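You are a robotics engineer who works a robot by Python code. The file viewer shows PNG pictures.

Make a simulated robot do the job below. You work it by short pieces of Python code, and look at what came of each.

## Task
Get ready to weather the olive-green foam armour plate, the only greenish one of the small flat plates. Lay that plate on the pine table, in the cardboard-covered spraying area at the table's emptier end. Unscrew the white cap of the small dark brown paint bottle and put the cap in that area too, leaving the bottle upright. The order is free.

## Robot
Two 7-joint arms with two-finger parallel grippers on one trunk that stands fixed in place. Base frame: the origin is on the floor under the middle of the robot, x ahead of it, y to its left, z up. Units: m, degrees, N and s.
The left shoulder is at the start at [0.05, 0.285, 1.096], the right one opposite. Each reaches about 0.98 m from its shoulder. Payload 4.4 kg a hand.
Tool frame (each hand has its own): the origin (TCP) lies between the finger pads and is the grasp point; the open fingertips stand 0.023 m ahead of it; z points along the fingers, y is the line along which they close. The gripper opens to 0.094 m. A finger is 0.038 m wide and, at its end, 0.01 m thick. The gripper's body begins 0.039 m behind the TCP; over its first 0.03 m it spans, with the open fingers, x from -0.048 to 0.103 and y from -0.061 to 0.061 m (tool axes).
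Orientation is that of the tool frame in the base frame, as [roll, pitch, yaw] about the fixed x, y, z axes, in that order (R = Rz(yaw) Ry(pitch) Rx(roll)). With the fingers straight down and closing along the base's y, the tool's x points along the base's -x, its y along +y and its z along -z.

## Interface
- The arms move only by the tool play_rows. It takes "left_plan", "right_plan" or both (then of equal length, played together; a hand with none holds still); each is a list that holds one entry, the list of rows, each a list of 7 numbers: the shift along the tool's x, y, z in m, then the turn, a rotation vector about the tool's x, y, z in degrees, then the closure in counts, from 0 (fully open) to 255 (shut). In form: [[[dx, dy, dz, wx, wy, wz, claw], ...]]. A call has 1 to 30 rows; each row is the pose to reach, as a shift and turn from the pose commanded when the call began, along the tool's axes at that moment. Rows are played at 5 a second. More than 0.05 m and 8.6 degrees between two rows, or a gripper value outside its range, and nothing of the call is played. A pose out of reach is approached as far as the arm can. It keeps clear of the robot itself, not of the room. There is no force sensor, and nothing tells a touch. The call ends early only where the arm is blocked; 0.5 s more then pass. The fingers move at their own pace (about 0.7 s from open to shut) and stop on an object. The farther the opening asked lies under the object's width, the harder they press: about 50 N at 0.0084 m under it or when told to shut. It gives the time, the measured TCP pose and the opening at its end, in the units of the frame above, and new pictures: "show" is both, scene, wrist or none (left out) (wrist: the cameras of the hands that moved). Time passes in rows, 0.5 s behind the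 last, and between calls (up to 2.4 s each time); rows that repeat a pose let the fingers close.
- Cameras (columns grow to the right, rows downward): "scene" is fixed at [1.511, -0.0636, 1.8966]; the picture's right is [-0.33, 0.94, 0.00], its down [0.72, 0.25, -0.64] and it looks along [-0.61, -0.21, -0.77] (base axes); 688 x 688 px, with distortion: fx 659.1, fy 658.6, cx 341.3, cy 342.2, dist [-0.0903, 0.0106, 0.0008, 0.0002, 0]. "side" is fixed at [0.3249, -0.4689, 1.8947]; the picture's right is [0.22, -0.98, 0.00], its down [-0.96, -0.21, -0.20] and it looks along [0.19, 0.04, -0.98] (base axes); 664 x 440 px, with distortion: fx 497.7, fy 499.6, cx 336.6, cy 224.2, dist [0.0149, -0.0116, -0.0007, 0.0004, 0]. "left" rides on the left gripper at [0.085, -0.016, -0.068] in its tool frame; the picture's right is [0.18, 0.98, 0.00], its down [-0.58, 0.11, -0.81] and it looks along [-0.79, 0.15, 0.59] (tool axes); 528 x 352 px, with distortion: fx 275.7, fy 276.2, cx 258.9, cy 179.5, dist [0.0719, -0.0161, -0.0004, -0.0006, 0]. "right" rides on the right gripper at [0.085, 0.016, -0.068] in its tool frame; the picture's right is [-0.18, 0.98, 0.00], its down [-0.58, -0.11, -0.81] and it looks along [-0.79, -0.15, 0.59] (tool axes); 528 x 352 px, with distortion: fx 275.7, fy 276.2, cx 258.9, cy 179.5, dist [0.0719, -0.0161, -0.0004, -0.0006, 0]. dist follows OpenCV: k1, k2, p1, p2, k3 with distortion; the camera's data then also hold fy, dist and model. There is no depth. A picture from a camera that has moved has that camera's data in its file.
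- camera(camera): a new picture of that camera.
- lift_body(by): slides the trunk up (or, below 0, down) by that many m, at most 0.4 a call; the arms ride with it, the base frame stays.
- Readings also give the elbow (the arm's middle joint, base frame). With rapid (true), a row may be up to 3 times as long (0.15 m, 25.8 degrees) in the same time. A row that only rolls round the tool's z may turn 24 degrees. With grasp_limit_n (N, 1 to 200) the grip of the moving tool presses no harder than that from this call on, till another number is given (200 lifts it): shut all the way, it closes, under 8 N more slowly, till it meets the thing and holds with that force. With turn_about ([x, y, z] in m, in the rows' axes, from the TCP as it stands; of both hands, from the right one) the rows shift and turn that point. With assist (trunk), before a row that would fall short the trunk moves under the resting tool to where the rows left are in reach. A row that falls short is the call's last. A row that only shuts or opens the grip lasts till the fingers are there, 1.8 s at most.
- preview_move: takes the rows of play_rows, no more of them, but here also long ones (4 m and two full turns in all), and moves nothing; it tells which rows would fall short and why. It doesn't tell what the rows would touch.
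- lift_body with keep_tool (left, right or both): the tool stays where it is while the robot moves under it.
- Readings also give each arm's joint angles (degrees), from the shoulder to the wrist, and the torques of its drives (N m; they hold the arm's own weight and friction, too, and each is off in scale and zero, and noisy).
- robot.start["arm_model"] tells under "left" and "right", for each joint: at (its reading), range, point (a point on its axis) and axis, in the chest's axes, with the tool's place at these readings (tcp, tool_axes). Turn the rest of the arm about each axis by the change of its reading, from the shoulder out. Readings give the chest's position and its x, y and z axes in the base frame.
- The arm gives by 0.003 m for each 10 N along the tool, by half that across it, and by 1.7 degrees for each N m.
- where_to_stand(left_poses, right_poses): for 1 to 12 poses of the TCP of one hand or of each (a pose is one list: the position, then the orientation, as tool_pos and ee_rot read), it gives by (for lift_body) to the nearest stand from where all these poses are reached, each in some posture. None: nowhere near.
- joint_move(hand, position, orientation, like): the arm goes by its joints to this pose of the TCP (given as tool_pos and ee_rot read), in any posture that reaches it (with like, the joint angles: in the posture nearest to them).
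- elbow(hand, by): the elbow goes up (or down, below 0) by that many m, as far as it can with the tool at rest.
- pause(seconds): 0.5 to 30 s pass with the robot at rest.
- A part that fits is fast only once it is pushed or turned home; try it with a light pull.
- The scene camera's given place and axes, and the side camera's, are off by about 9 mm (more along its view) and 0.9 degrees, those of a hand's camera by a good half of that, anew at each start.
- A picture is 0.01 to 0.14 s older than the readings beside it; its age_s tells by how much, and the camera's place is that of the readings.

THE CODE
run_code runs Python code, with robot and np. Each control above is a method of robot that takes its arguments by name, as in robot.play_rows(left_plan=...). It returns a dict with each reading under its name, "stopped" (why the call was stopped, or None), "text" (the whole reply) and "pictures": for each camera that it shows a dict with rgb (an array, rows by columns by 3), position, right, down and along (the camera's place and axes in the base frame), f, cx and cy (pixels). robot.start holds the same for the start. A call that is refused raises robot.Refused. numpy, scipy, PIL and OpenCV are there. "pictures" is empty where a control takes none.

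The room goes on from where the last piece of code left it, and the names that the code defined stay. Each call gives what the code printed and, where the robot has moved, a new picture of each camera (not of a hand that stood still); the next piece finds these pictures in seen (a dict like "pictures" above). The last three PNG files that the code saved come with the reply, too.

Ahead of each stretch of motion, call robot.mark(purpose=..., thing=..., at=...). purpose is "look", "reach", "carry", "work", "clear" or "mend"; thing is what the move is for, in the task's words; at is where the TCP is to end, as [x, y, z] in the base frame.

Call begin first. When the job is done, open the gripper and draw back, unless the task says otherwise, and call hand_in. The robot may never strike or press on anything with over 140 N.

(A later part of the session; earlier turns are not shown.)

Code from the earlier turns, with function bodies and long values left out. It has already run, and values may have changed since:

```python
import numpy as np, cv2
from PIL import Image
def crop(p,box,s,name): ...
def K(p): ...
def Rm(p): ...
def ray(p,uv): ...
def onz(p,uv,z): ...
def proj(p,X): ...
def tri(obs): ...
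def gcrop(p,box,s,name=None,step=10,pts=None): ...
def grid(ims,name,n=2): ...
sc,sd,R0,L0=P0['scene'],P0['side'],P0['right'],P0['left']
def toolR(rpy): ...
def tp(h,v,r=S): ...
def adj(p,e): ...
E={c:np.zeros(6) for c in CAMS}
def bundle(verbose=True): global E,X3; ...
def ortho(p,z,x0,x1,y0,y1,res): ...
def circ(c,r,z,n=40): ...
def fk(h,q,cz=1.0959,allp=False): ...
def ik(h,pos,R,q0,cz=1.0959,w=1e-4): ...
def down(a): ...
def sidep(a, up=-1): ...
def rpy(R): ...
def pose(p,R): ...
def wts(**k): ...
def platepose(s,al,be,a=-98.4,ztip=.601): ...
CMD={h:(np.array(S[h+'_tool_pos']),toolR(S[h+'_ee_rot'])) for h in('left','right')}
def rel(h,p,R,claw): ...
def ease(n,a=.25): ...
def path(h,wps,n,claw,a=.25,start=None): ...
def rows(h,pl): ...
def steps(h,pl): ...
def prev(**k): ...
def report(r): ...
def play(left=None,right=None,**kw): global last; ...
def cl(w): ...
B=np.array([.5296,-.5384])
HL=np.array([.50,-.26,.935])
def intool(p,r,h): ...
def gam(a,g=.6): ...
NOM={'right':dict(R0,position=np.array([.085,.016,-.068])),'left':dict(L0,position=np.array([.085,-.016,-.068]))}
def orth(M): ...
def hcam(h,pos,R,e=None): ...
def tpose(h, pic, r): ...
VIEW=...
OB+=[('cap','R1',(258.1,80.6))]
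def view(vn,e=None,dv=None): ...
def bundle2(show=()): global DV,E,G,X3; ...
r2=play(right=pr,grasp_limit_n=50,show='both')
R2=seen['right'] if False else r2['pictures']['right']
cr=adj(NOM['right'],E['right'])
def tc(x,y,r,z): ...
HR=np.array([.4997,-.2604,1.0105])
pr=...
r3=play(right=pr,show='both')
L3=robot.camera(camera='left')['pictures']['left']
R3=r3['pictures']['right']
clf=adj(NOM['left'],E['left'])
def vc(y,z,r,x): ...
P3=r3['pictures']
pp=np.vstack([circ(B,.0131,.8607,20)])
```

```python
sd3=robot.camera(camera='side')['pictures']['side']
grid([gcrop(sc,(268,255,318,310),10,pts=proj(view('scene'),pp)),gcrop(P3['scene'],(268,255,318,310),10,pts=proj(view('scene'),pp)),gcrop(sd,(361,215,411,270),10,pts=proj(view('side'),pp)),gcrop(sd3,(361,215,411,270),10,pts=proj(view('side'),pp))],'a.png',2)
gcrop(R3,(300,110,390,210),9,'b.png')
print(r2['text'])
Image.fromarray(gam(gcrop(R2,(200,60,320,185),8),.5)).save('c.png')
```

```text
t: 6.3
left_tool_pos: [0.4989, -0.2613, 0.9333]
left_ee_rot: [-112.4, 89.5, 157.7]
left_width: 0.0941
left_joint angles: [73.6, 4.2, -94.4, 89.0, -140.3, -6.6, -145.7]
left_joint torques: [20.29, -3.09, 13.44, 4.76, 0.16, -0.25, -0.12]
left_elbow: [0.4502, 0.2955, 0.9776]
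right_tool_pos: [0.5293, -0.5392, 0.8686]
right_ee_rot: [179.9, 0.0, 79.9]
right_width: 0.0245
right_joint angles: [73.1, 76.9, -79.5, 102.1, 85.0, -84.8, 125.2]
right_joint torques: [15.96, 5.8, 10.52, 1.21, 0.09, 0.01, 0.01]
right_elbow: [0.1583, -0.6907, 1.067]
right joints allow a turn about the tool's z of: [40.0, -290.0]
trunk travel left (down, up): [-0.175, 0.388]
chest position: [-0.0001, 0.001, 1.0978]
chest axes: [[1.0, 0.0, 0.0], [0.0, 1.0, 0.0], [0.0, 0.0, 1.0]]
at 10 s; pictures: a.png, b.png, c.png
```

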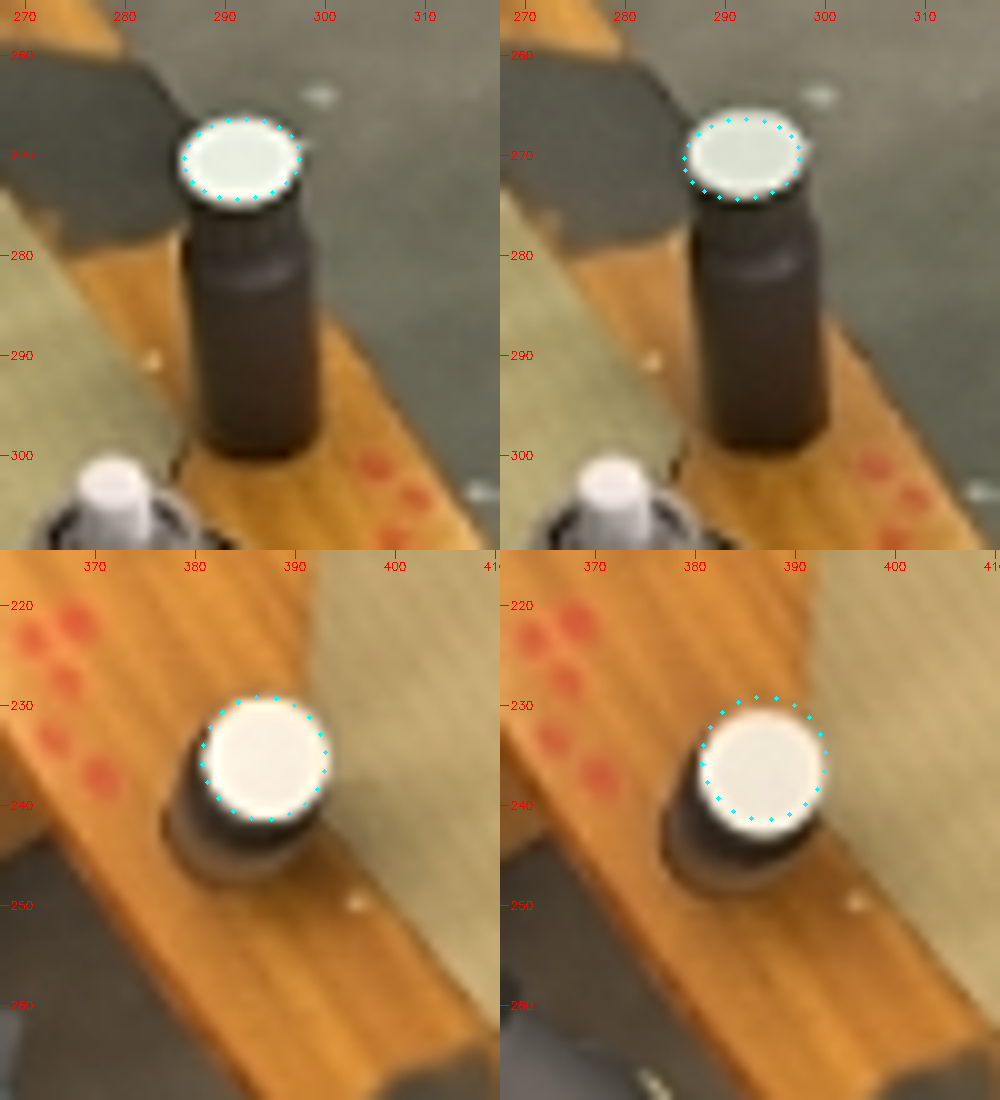

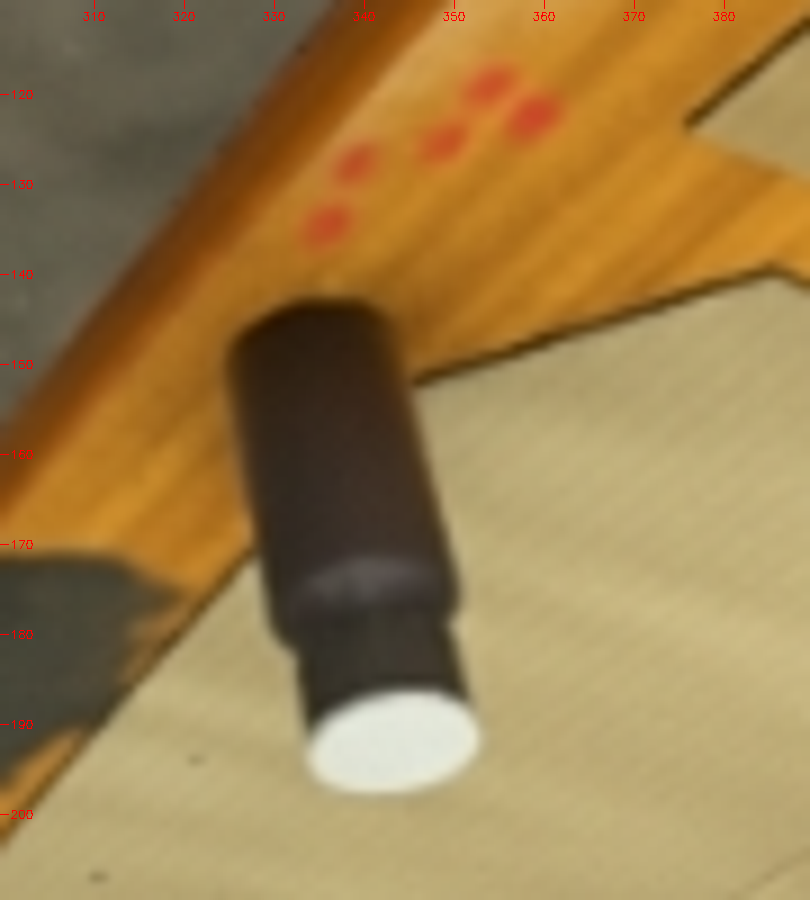

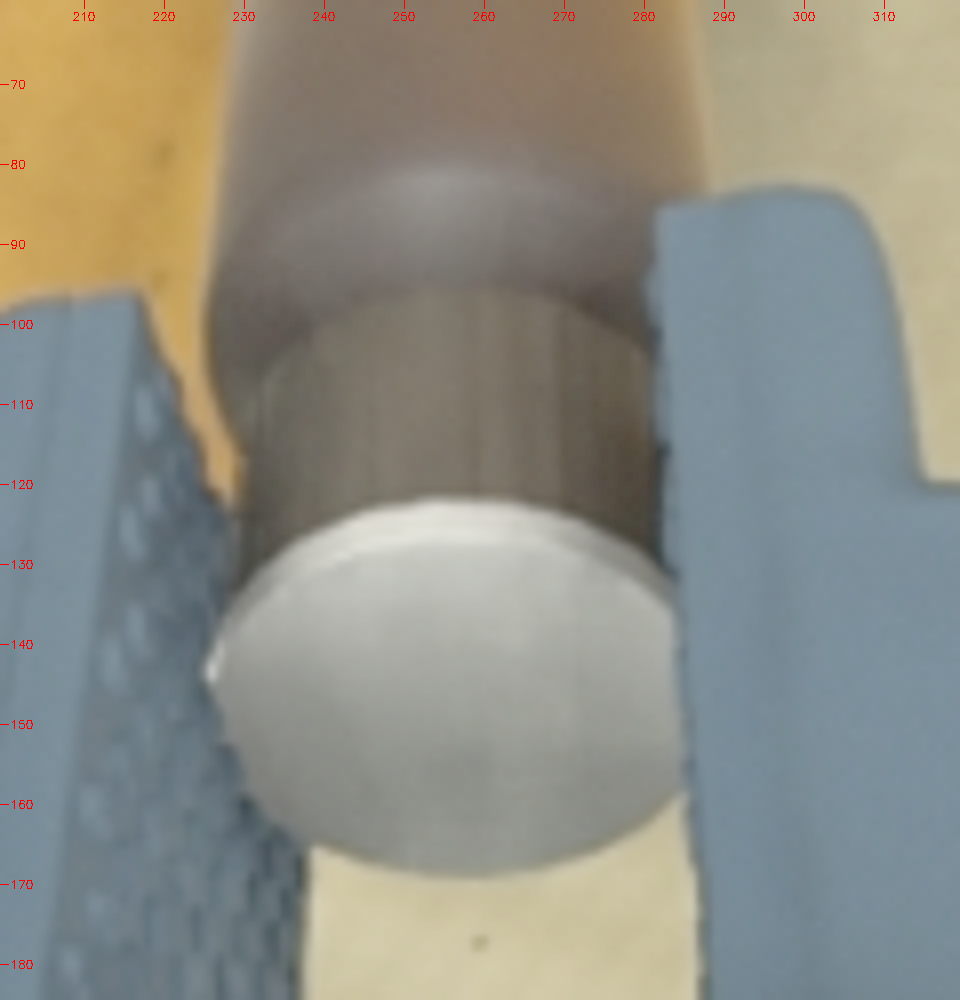

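```python
VIEW['R3']=('right',R3,tpose('right',R3,r3))
OB+=[('r1','R3',(335.9,134.6)),('r2','R3',(339.1,127.6)),('r3','R3',(348.9,125.4)),('r4','R3',(354.1,118.8)),('r5','R3',(359,122.4))]
OB+=[('cap2','scene',(292,269.9)),('cap2','side',(386.7,236.6)),('cap2','R3',(343.3,192))]
bundle2(('cap','cap2','r1','r5','knot','A'))
for z in (.99,.985,.98):
    print(z,robot.preview_move(right_plan=[[rel('right',[HR[0],HR[1],z],down(80),cl(.03))]*2],left_plan=[[rel('left',*CMD['left'],0),rel('left',*CMD['left'],cl(.03))]])['text'])
```

```text
scene [-2.   2.8  2.4] [-0.14  0.38  0.04]
side [ 4.4  1.8 -3.4] [ 0.   -0.09 -0.05]
left [-1.5 -4.6  0.2] [ 0.17 -0.02 -0.2 ]
right [0.2 2.  0.1] [ 0.21 -0.12  0.08]
G [0.0181 0.0006 0.0225] {'R0': [-0.0, 0.3, 0.1], 'L0': [0.0, 0.0, 0.1], 'R1': [-0.2, 0.0, 0.0], 'R3': [0.2, -0.1, 0.1]}
A [0.8435 0.0226 0.6075] [1.6 1.5 2.7] [('side', 0.0), ('scene', 0.2), ('L0', 0.2), ('R0', 0.2)]
cap [ 0.5297 -0.539   0.8597] [0.6 1.  1.5] [('side', 0.1), ('scene', 0.1), ('R0', 0.1), ('R1', 0.0)]
cap2 [ 0.5265 -0.5387  0.8594] [0.8 1.2 1.6] [('scene', 0.1), ('side', 0.1), ('R3', 0.1)]
knot [ 0.7908 -0.0675  0.5989] [1.4 1.3 2.8] [('side', 0.3), ('L0', 0.0), ('R0', 0.2), ('scene', 0.0)]
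r1 [ 0.534  -0.5083  0.7747] [0.8 1.  1.8] [('scene', 0.1), ('side', 0.1), ('R0', 0.1), ('R3', 0.1)]
r5 [ 0.5683 -0.4955  0.7747] [0.8 1.  1.8] [('scene', 0.1), ('side', 0.1), ('R0', 0.1), ('R3', 0.1)]
pad [ 0.2 -0.1 -0.4 -0.4 -0.5  0.2  0.   0.8 -0.  -0.3 -0.3 -0.1  0.2 -0.3
  0.7  1.3  0.1  0.1 -0.4 -0.6 -0.2 -0.   0.6 -0.2]
known [ 0.6 -0.3 -0.3 -0.1  0.2 -0.4 -0.3 -0.1 -0.8 -1.1]
0.99 every row is in reach
0.985 every row is in reach
0.98 every row is in reach
at 10 s; pictures: scene, side
```

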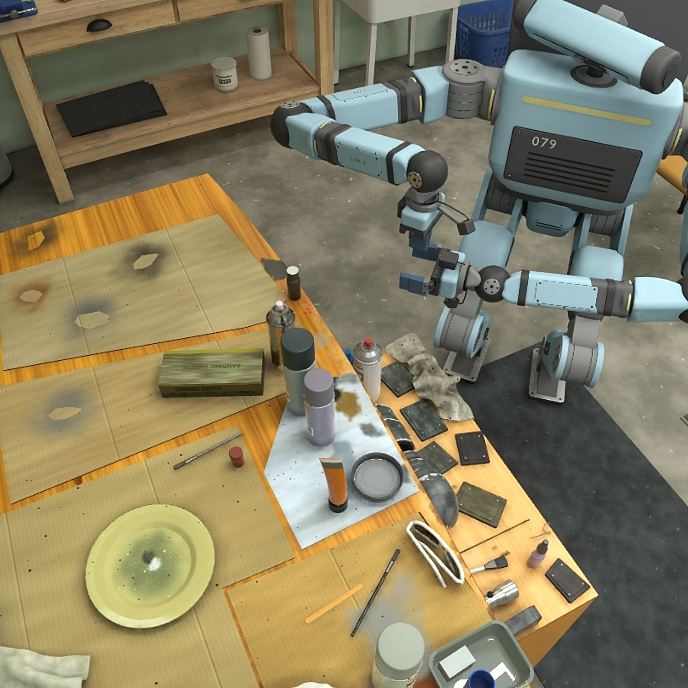

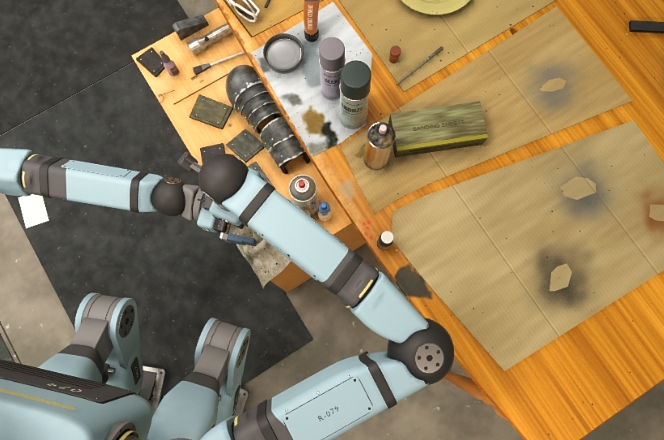

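```python
B2=np.array([.5264,-.5383]);pg=np.array([*B2,.835])
pr=path('right',[([.510,-.40,1.0],down(80)),([B2[0]-.001,B2[1]+.008,.935],down(80)),([*B2,.895],down(80)),(pg,down(80))],16,(255,cl(.06),.1,.5),a=.35)
pr+=[(pg,down(80),cl(.06)),(pg,down(80),255),(pg,down(80),255)]
for p,R,c in pr: print(p.round(4),c)
print(steps('right',pr))
robot.mark(purpose='mend',thing='small dark brown paint bottle',at=pg.tolist())
r4=play(right=pr,grasp_limit_n=200,show='both')
R4=r4['pictures']['right'];crop(R4,(150,30,380,230),4,'a.png')
```

```text
[ 0.5    -0.2652  1.0105] 255
[ 0.5008 -0.2789  1.0103] 255
[ 0.5021 -0.3004  1.0095] 255
[ 0.504  -0.3276  1.0078] 227
[ 0.5064 -0.358   1.0051] 194
[ 0.509  -0.3892  1.0014] 160
[ 0.5121 -0.4211  0.9961] 126
[ 0.5161 -0.4562  0.9857] 92
[ 0.5202 -0.4899  0.9709] 92
[ 0.5237 -0.5167  0.9526] 92
[ 0.5256 -0.5316  0.9317] 92
[ 0.5264 -0.5381  0.9006] 92
[ 0.5264 -0.5383  0.8737] 92
[ 0.5264 -0.5383  0.8528] 92
[ 0.5264 -0.5383  0.8395] 92
[ 0.5264 -0.5383  0.835 ] 92
[ 0.5264 -0.5383  0.835 ] 92
[ 0.5264 -0.5383  0.835 ] 255
[ 0.5264 -0.5383  0.835 ] 255
(np.float64(0.037), np.float64(0.0))
left [ 0.4986 -0.2612  0.9336] err mm [-1.4 -1.2 -1.4] deg [ 0.3 -0.1  0.2] w 0.0941 q [72.6, 4.2, -94.6, 88.4, -141.8, -7.1, -145.8] tq [21.64, -3.87, 13.51, 5.69, 0.26, -0.25, -0.27] elb [0.4503, 0.2953, 0.9839]
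right [ 0.5263 -0.5395  0.8346] err mm [-0.1 -1.2 -0.4] deg [-0.  -0.  -0.1] w 0.0307 q [69.0, 76.3, -80.8, 101.2, 82.9, -80.0, 125.3] tq [16.36, 6.81, 10.41, 1.11, -0.01, 0.04, 0.02] elb [0.162, -0.6878, 1.0692]
stopped None t 14.2 chest [0.0003, -0.0004, 1.1095]
at 14 s; pictures: scene, right, side, a.png
```

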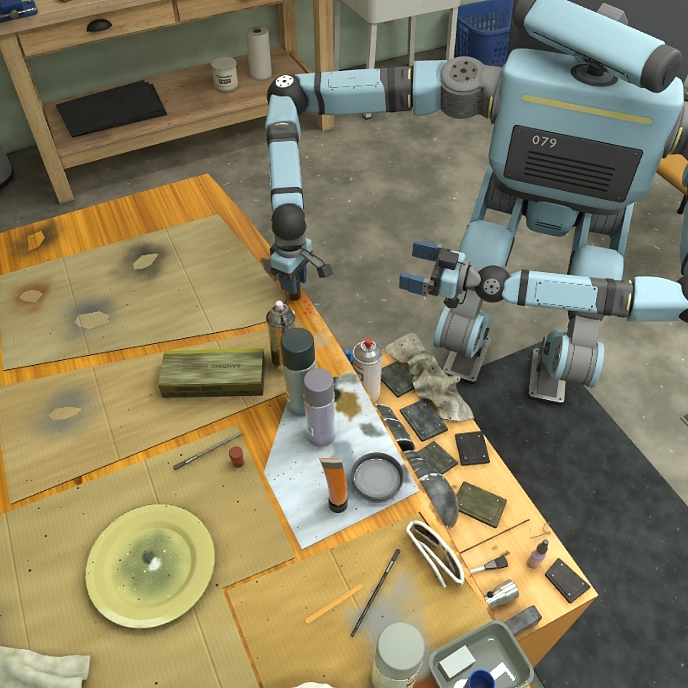

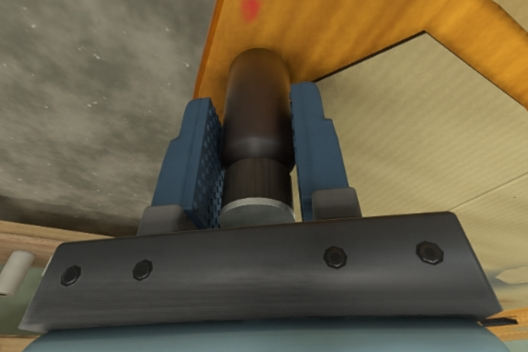

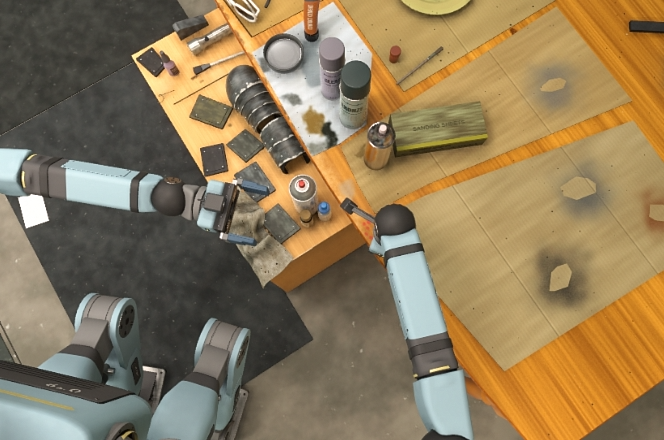

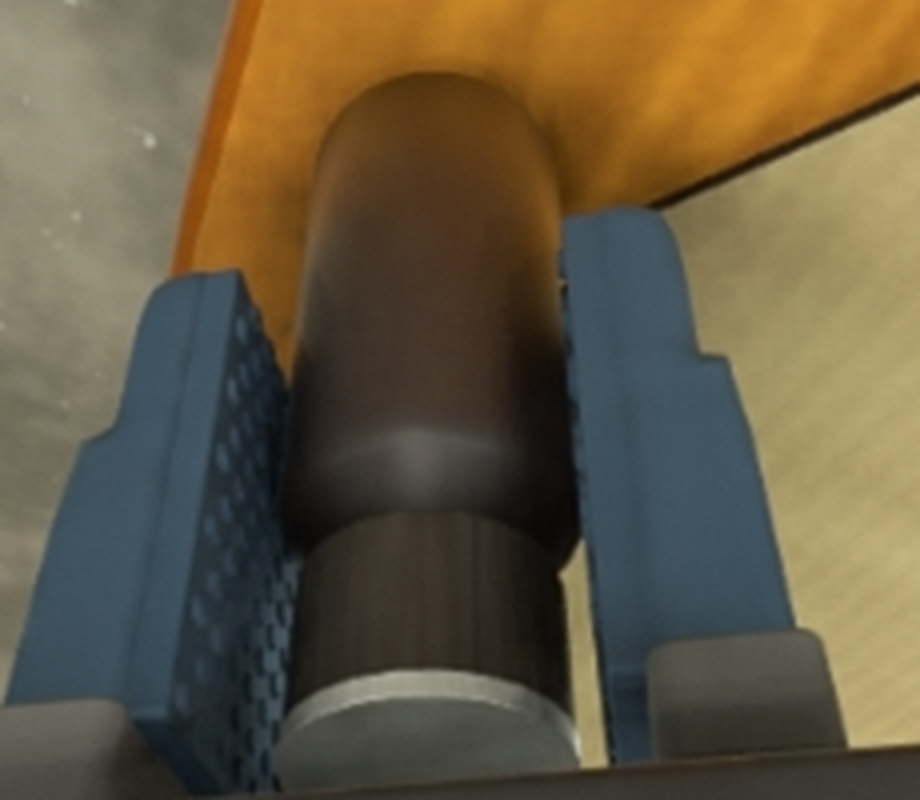

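```python
p1=pg+[0,0,.01]
robot.mark(purpose='carry',thing='small dark brown paint bottle',at=p1.tolist())
r5=play(right=path('right',[(p1,down(80))],3,255,a=.5),show='both')
R5=r5['pictures']['right']
grid([gcrop(R4,(190,20,340,230),4),gcrop(R5,(190,20,340,230),4)],'a.png')
grid([gcrop(r4['pictures']['scene'],(265,250,325,315),8),gcrop(r5['pictures']['scene'],(265,250,325,315),8)],'b.png')
```

```text
left [ 0.4987 -0.2613  0.9336] err mm [-1.3 -1.3 -1.4] deg [ 0.3 -0.1 -0. ] w 0.0941 q [72.6, 4.2, -94.6, 88.4, -141.8, -7.1, -145.8] tq [20.36, -5.19, 13.63, 4.92, 0.35, -0.39, -0.06] elb [0.4503, 0.2953, 0.9839]
right [ 0.5266 -0.5389  0.8463] err mm [ 0.2 -0.6  1.3] deg [-0.  -0.  -0.1] w 0.0307 q [69.5, 76.5, -80.2, 101.7, 83.3, -81.1, 125.3] tq [16.72, 7.26, 10.29, 1.21, 0.07, -0.02, 0.02] elb [0.1582, -0.6908, 1.0737]
stopped None t 15.1 chest [0.0004, -0.0005, 1.1095]
at 15 s; pictures: scene, right, side, a.png, b.png
```

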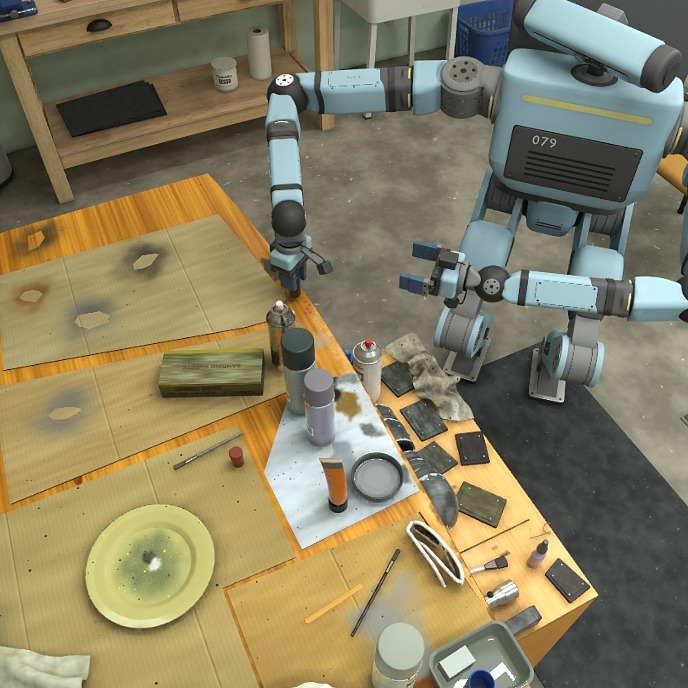

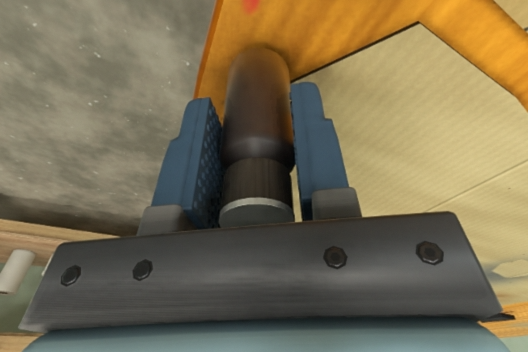

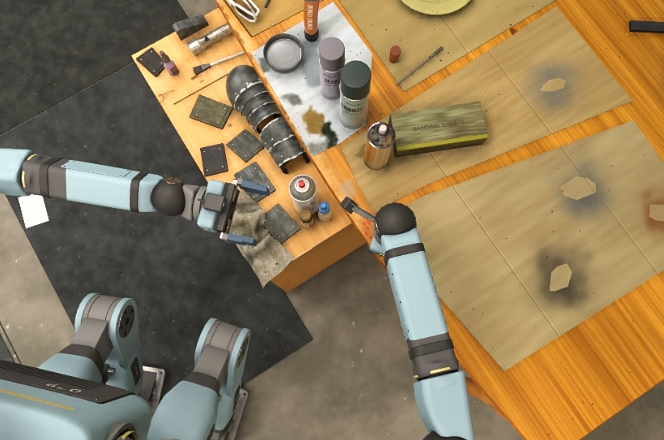

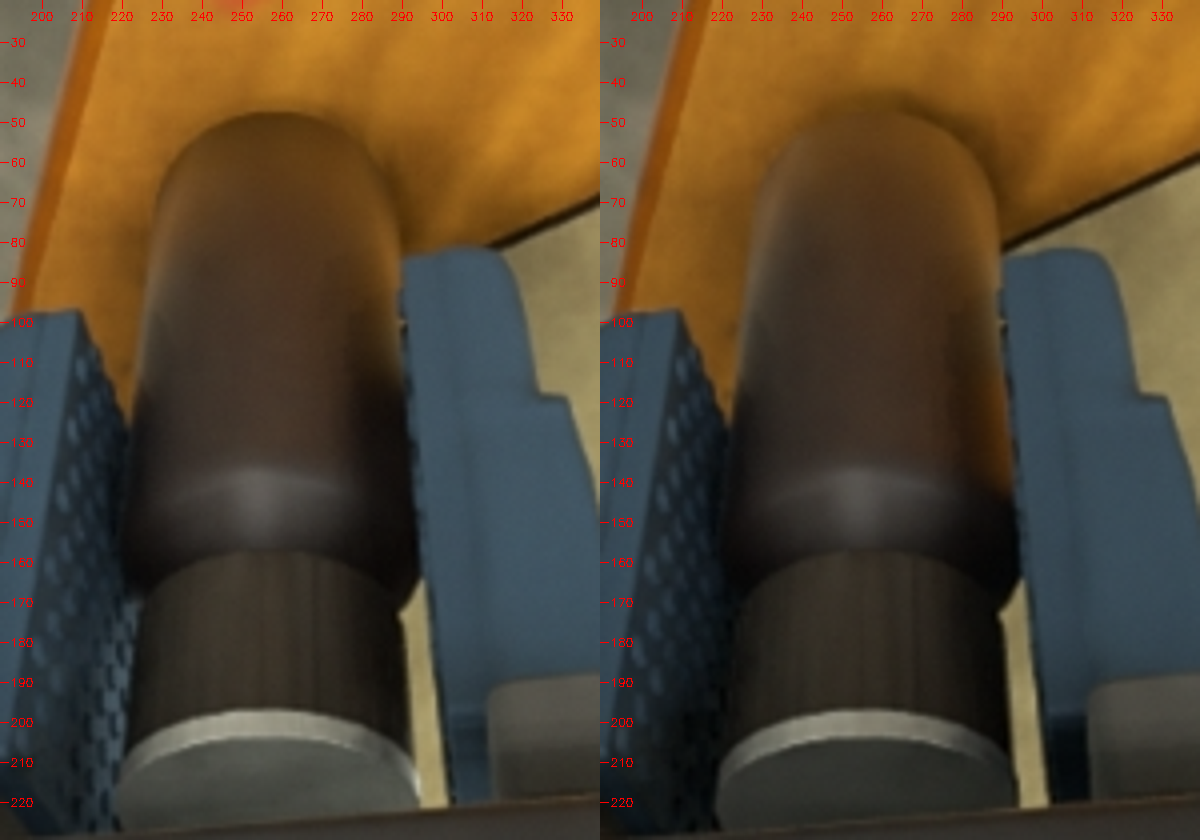

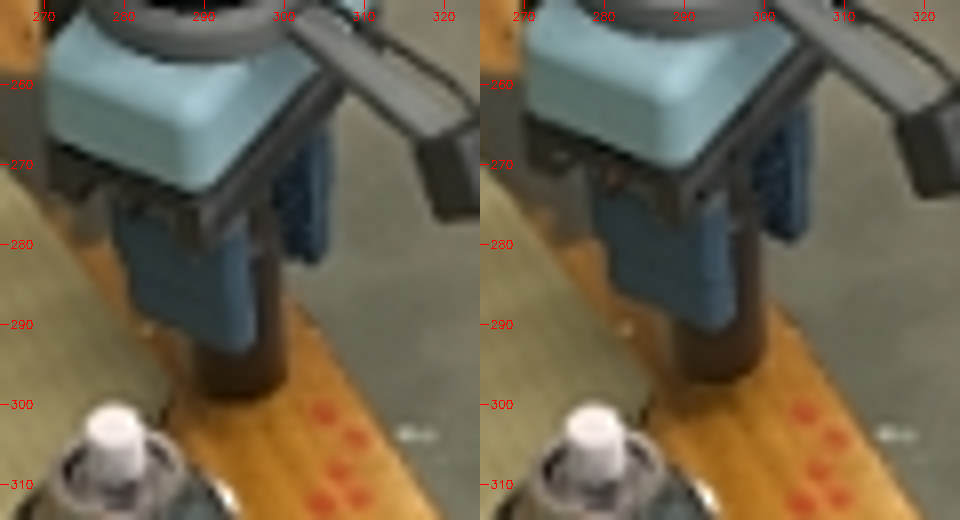

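```python
HR=np.array([.4987,-.2604,.9805])
pr=path('right',[([B2[0]-.001,B2[1]+.004,.875],down(80)),([.510,-.465,.958],down(80)),([HR[0],-.35,HR[2]],down(80)),(HR,down(80))],17,255,a=.35)
robot.mark(purpose='carry',thing='small dark brown paint bottle',at=HR.tolist())
r6=play(right=pr,show='both')
L6=robot.camera(camera='left')['pictures']['left'];R6=r6['pictures']['right']
clf=adj(NOM['left'],E['left']);clf['rgb']=L6['rgb']
pp=np.vstack([vc(0,0,.0153,.013),vc(0,0,.0153,-.047)])
gcrop(clf,(180,90,350,260),5,'a.png',pts=proj(clf,pp))
crop(r6['pictures']['scene'],(380,200,500,320),7,'b.png')
```

```text
left [ 0.4988 -0.2612  0.9335] err mm [-1.2 -1.2 -1.5] deg [ 0.2 -0.1  0.1] w 0.0941 q [72.8, 4.2, -94.6, 88.5, -141.7, -7.0, -145.7] tq [21.97, -3.56, 14.5, 4.22, 0.17, -0.26, -0.27] elb [0.451, 0.2962, 0.9819]
right [ 0.5001 -0.2603  0.9796] err mm [ 1.4  0.1 -0.9] deg [-0.1 -0.1 -0.1] w 0.0307 q [83.0, 53.3, -76.5, 119.0, 90.1, -99.0, 165.3] tq [20.88, 1.8, 10.14, 0.42, 0.07, 0.08, -0.05] elb [0.3138, -0.6095, 1.0818]
stopped None t 18.8 chest [-0.0004, -0.0011, 1.1076]
at 19 s; pictures: scene, right, side, a.png, b.png
```

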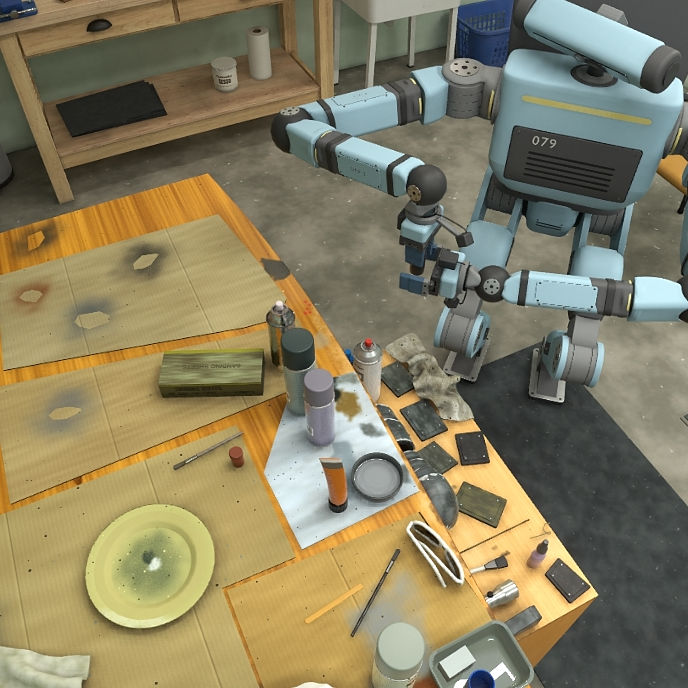

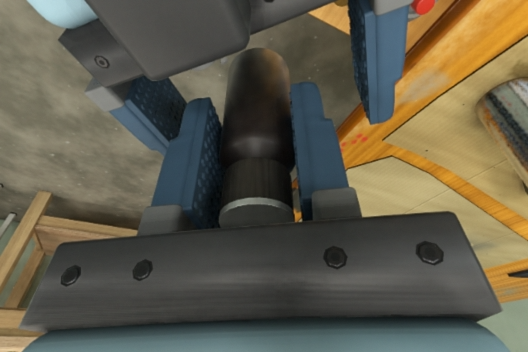

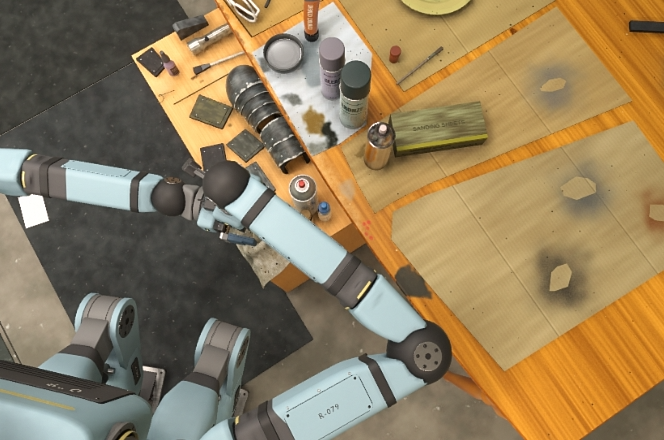

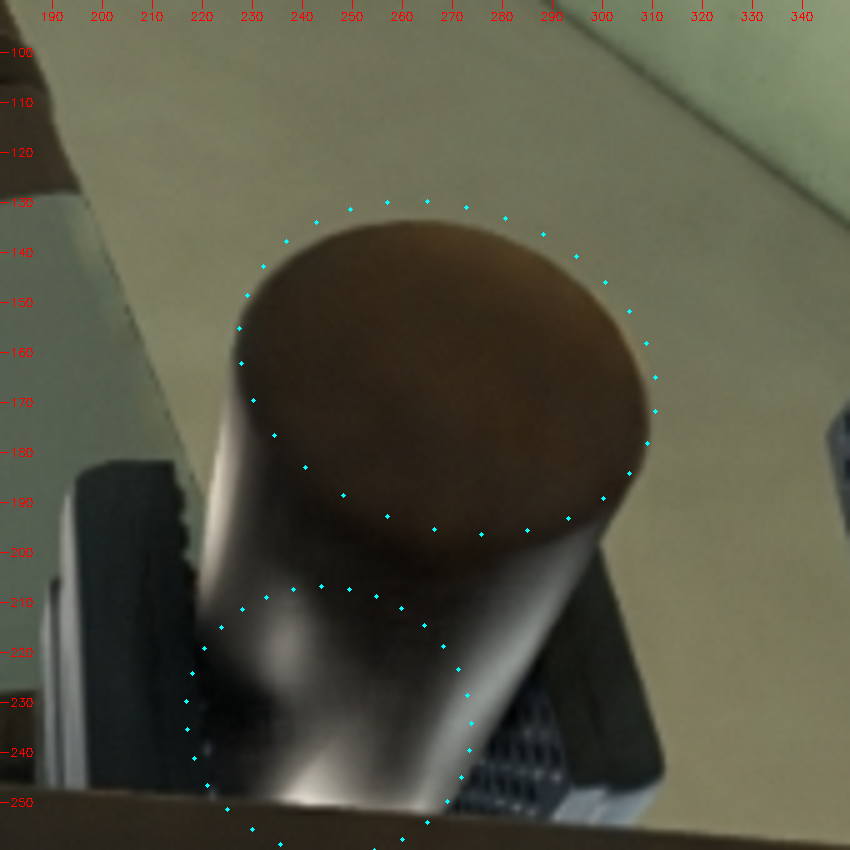

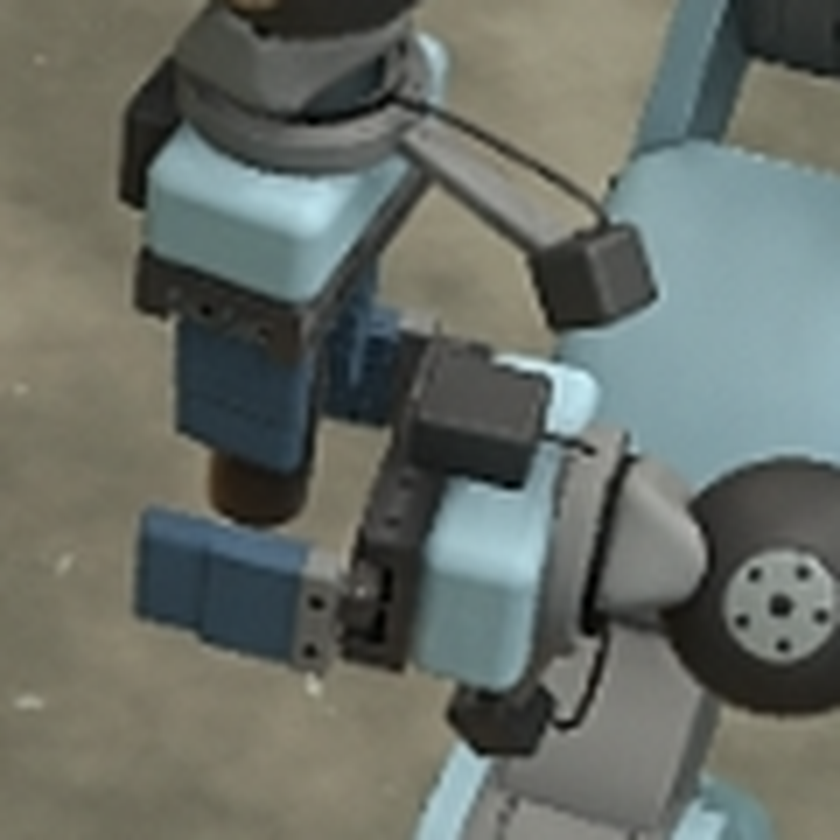

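```python
robot.mark(purpose='reach',thing='small dark brown paint bottle',at=HL.tolist())
r7=play(left=[(*CMD['left'],255)]*2,show='both')
R7=robot.camera(camera='right')['pictures']['right']
cr['rgb']=R7['rgb']
pp=np.vstack([tc(0,0,.0131,-.0262),tc(0,0,.0125,-.0085)])
gcrop(cr,(170,20,350,235),4,'a.png',pts=proj(cr,pp))
```

```text
left [ 0.499  -0.2612  0.9334] err mm [-1.  -1.2 -1.6] deg [ 0.4 -0.1  0. ] w 0.0304 q [72.8, 4.2, -94.6, 88.4, -141.7, -7.1, -145.7] tq [20.82, -4.02, 13.38, 5.42, 0.22, -0.3, -0.14] elb [0.451, 0.2962, 0.9819]
right [ 0.4999 -0.2608  0.9797] err mm [ 1.2 -0.4 -0.8] deg [-0.  -0.  -0.1] w 0.0307 q [83.0, 53.3, -76.5, 119.0, 90.2, -99.0, 165.3] tq [21.12, 1.56, 9.92, 0.35, -0.01, 0.05, -0.01] elb [0.3138, -0.6095, 1.0818]
stopped None t 20.0 chest [-0.0005, -0.0011, 1.1076]
at 20 s; pictures: scene, left, side, a.png
```

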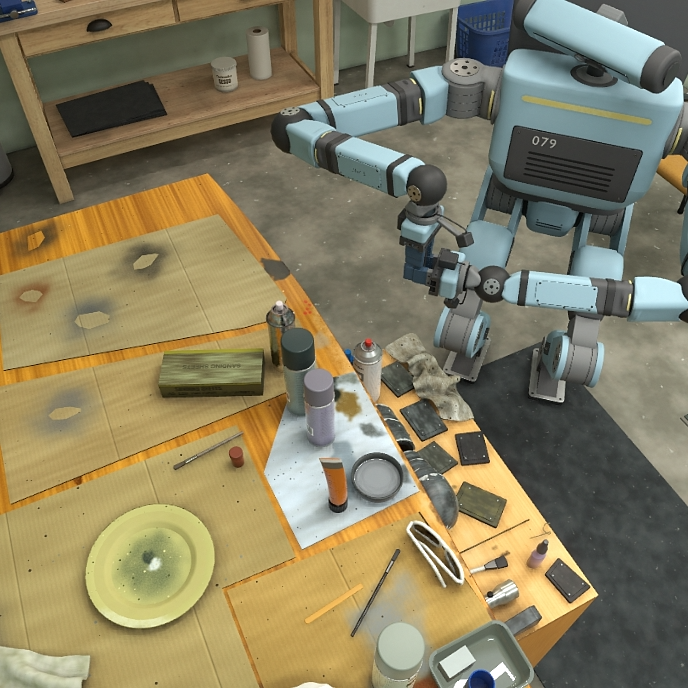

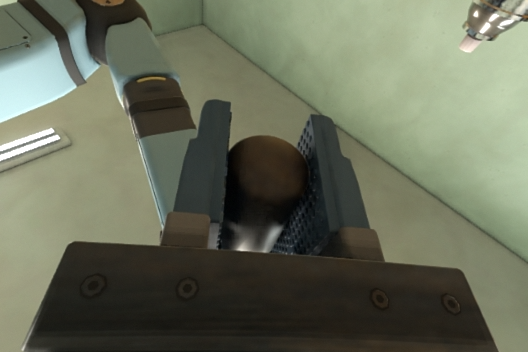

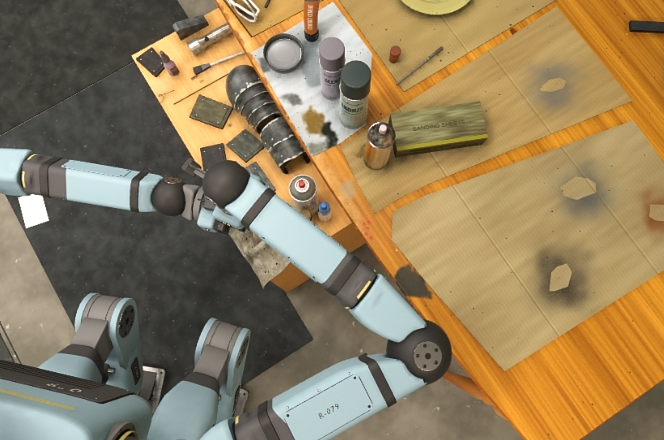

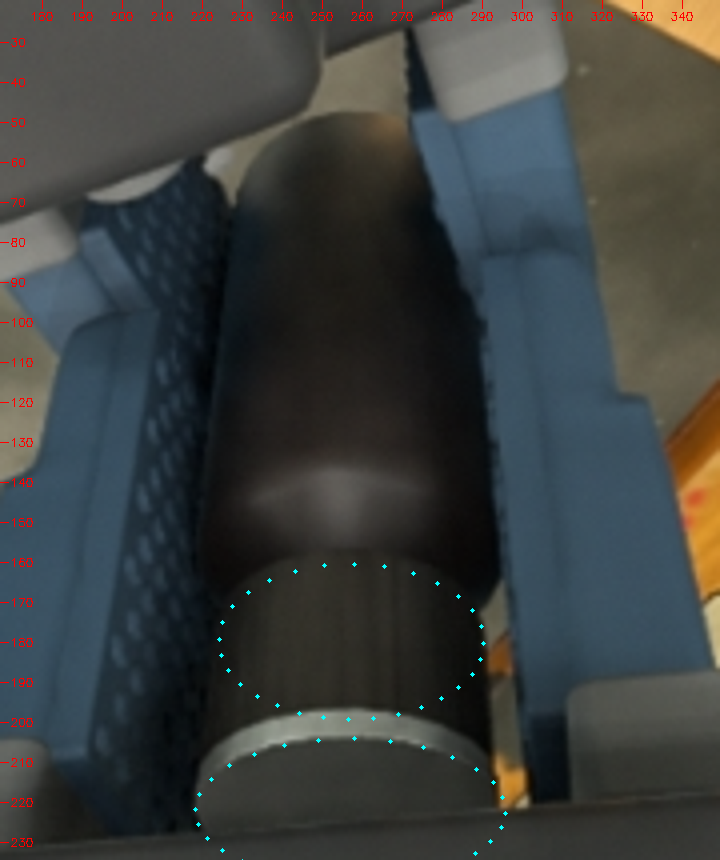

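```python
HC=HR+[0,0,.033]
pr=[(HR,down(80),cl(.042))]+path('right',[(HC,down(80))],4,cl(.042),a=.5)+[(HC,down(80),cl(.042)),(HC,down(80),255)]
robot.mark(purpose='reach',thing='white cap',at=HC.tolist())
r8=play(right=pr,show='both')
R8=r8['pictures']['right'];cr['rgb']=R8['rgb']
pp=np.vstack([tc(0,0,.0131,.0068),tc(0,0,.0125,.0255)])
Image.fromarray(gam(gcrop(cr,(190,50,330,200),6,pts=proj(cr,pp)))).save('a.png')
print([l for l in r8['text'].split('\n') if 'allow' in l])
```

```text
left [ 0.499  -0.2612  0.9332] err mm [-1.  -1.2 -1.8] deg [ 0.3 -0.   0.1] w 0.0304 q [73.2, 4.2, -94.4, 88.7, -141.5, -6.8, -145.4] tq [21.49, -4.94, 13.7, 4.97, 0.28, -0.42, -0.17] elb [0.4514, 0.2977, 0.9783]
right [ 0.4991 -0.2607  1.0146] err mm [ 0.4 -0.3  1.1] deg [-0.  -0.  -0.1] w 0.0244 q [87.6, 53.0, -75.9, 118.2, 94.5, -101.4, 165.6] tq [20.52, 0.94, 9.68, -0.59, 0.06, 0.02, -0.02] elb [0.3142, -0.6111, 1.0963]
stopped None t 22.3 chest [-0.0005, 0.0002, 1.1023]
["right joints allow a turn about the tool's z of: [0.0, -330.0]"]
at 22 s; pictures: scene, right, left, side, a.png
```

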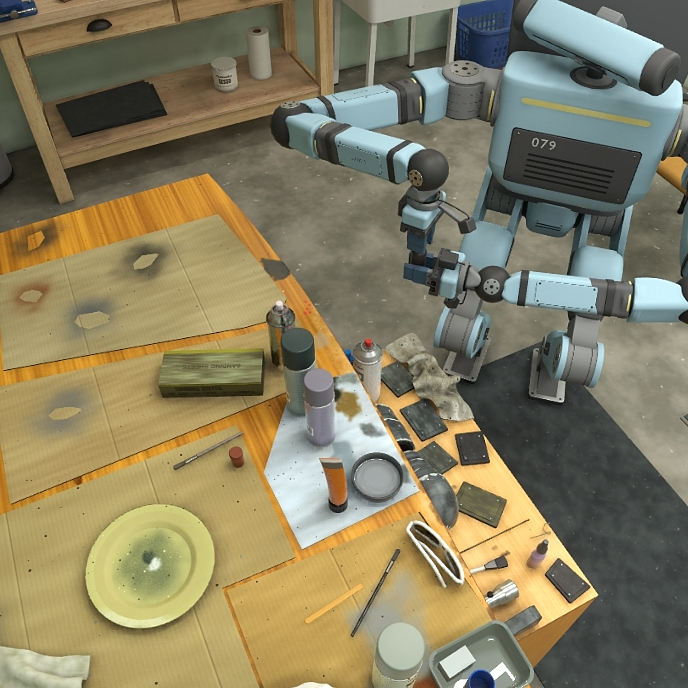

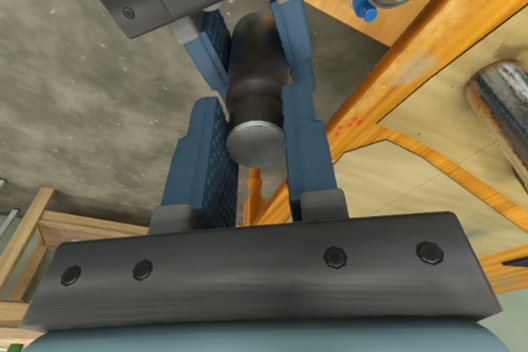

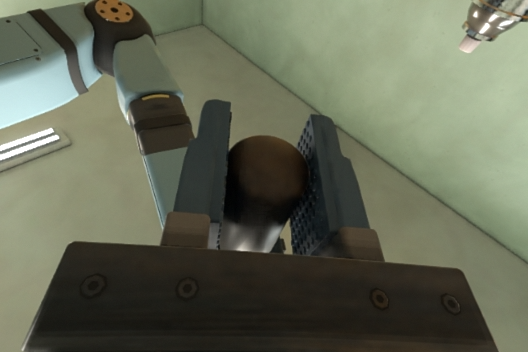

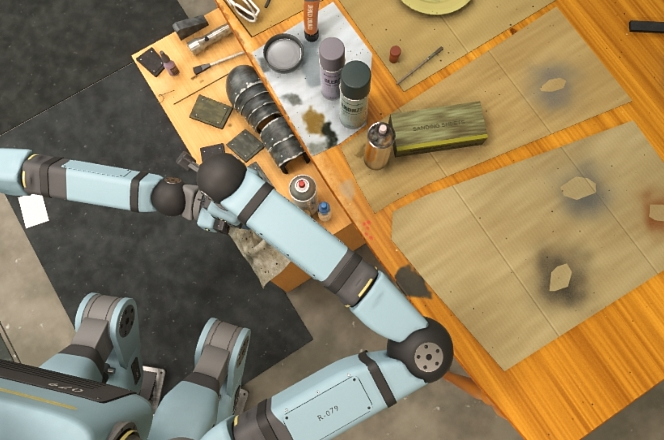

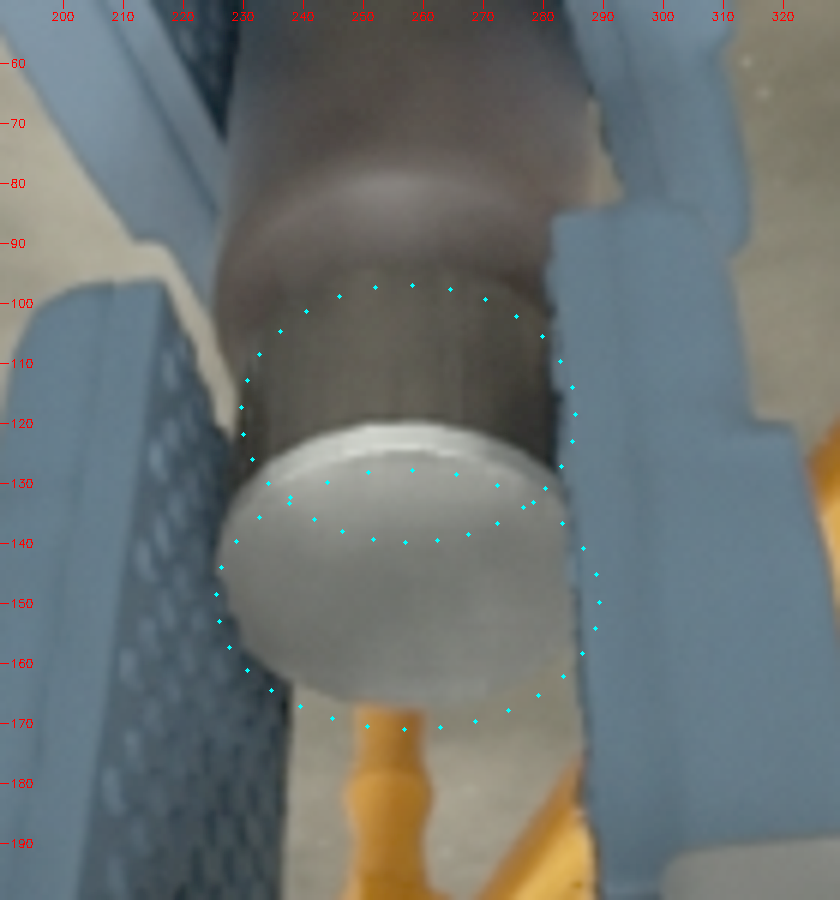

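```python
def rollrows(tot,rise,n,claw):
    s=ease(n,.2);return [[[0.,0.,float(-rise*x),0.,0.,float(-tot*x),claw] for x in s]]
rw=rollrows(320,.0025,20,255)
print(np.abs(np.diff([0]+[r[5] for r in rw[0]])).max(),robot.preview_move(right_plan=rw)['text'])
robot.mark(purpose='work',thing='white cap',at=(HC+[0,0,.0025]).tolist())
try:
    r9=robot.play_rows(right_plan=rw,show='both')
    CMD['right']=(HC+[0,0,.0025],down(400));report(r9);print(r9['text'])
    R9=r9['pictures']['right'];L9=robot.camera(camera='left')['pictures']['left']
    grid([gam(gcrop(R8,(190,20,330,200),5)),gam(gcrop(R9,(190,20,330,200),5))],'a.png')
except robot.Refused as e: print('refused',e)
```

```text
18.721166879354925 every row is in reach
left [ 0.4989 -0.2622  0.9319] err mm [-1.1 -2.2 -3.1] deg [ 0.4  0.1 -0. ] w 0.0304 q [72.8, 4.1, -94.7, 88.4, -141.6, -7.0, -145.5] tq [21.76, -5.04, 15.29, 6.03, 0.16, -0.72, -0.26] elb [0.451, 0.2937, 0.9807]
right [ 0.4991 -0.2603  1.0179] err mm [0.4 0.1 1.9] deg [0.2 0.2 0.4] w 0.0244 q [82.3, 52.2, -70.0, 118.2, 92.7, -104.4, -155.0] tq [19.52, 1.86, 8.75, -0.19, -0.13, -0.06, 0.02] elb [0.3196, -0.6087, 1.0792]
stopped None t 26.8 chest [-0.0006, -0.0005, 1.108]
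t: 26.8
left_tool_pos: [0.4989, -0.2622, 0.9319]
left_ee_rot: [-166.6, 89.6, 103.4]
left_width: 0.0304
left_joint angles: [72.8, 4.1, -94.7, 88.4, -141.6, -7.0, -145.5]
left_joint torques: [21.76, -5.04, 15.29, 6.03, 0.16, -0.72, -0.26]
left_elbow: [0.451, 0.2937, 0.9807]
right_tool_pos: [0.4991, -0.2603, 1.0179]
right_ee_rot: [-179.7, 0.0, 40.4]
right_width: 0.0244
right_joint angles: [82.3, 52.2, -70.0, 118.2, 92.7, -104.4, -155.0]
right_joint torques: [19.52, 1.86, 8.75, -0.19, -0.13, -0.06, 0.02]
right_elbow: [0.3196, -0.6087, 1.0792]
right joints allow a turn about the tool's z of: [320.0, -10.0]
trunk travel left (down, up): [-0.186, 0.378]
chest position: [-0.0006, -0.0005, 1.108]
chest axes: [[1.0, 0.0, 0.0], [0.0, 1.0, 0.0001], [0.0, -0.0001, 1.0]]
at 27 s; pictures: scene, right, left, side, a.png
```

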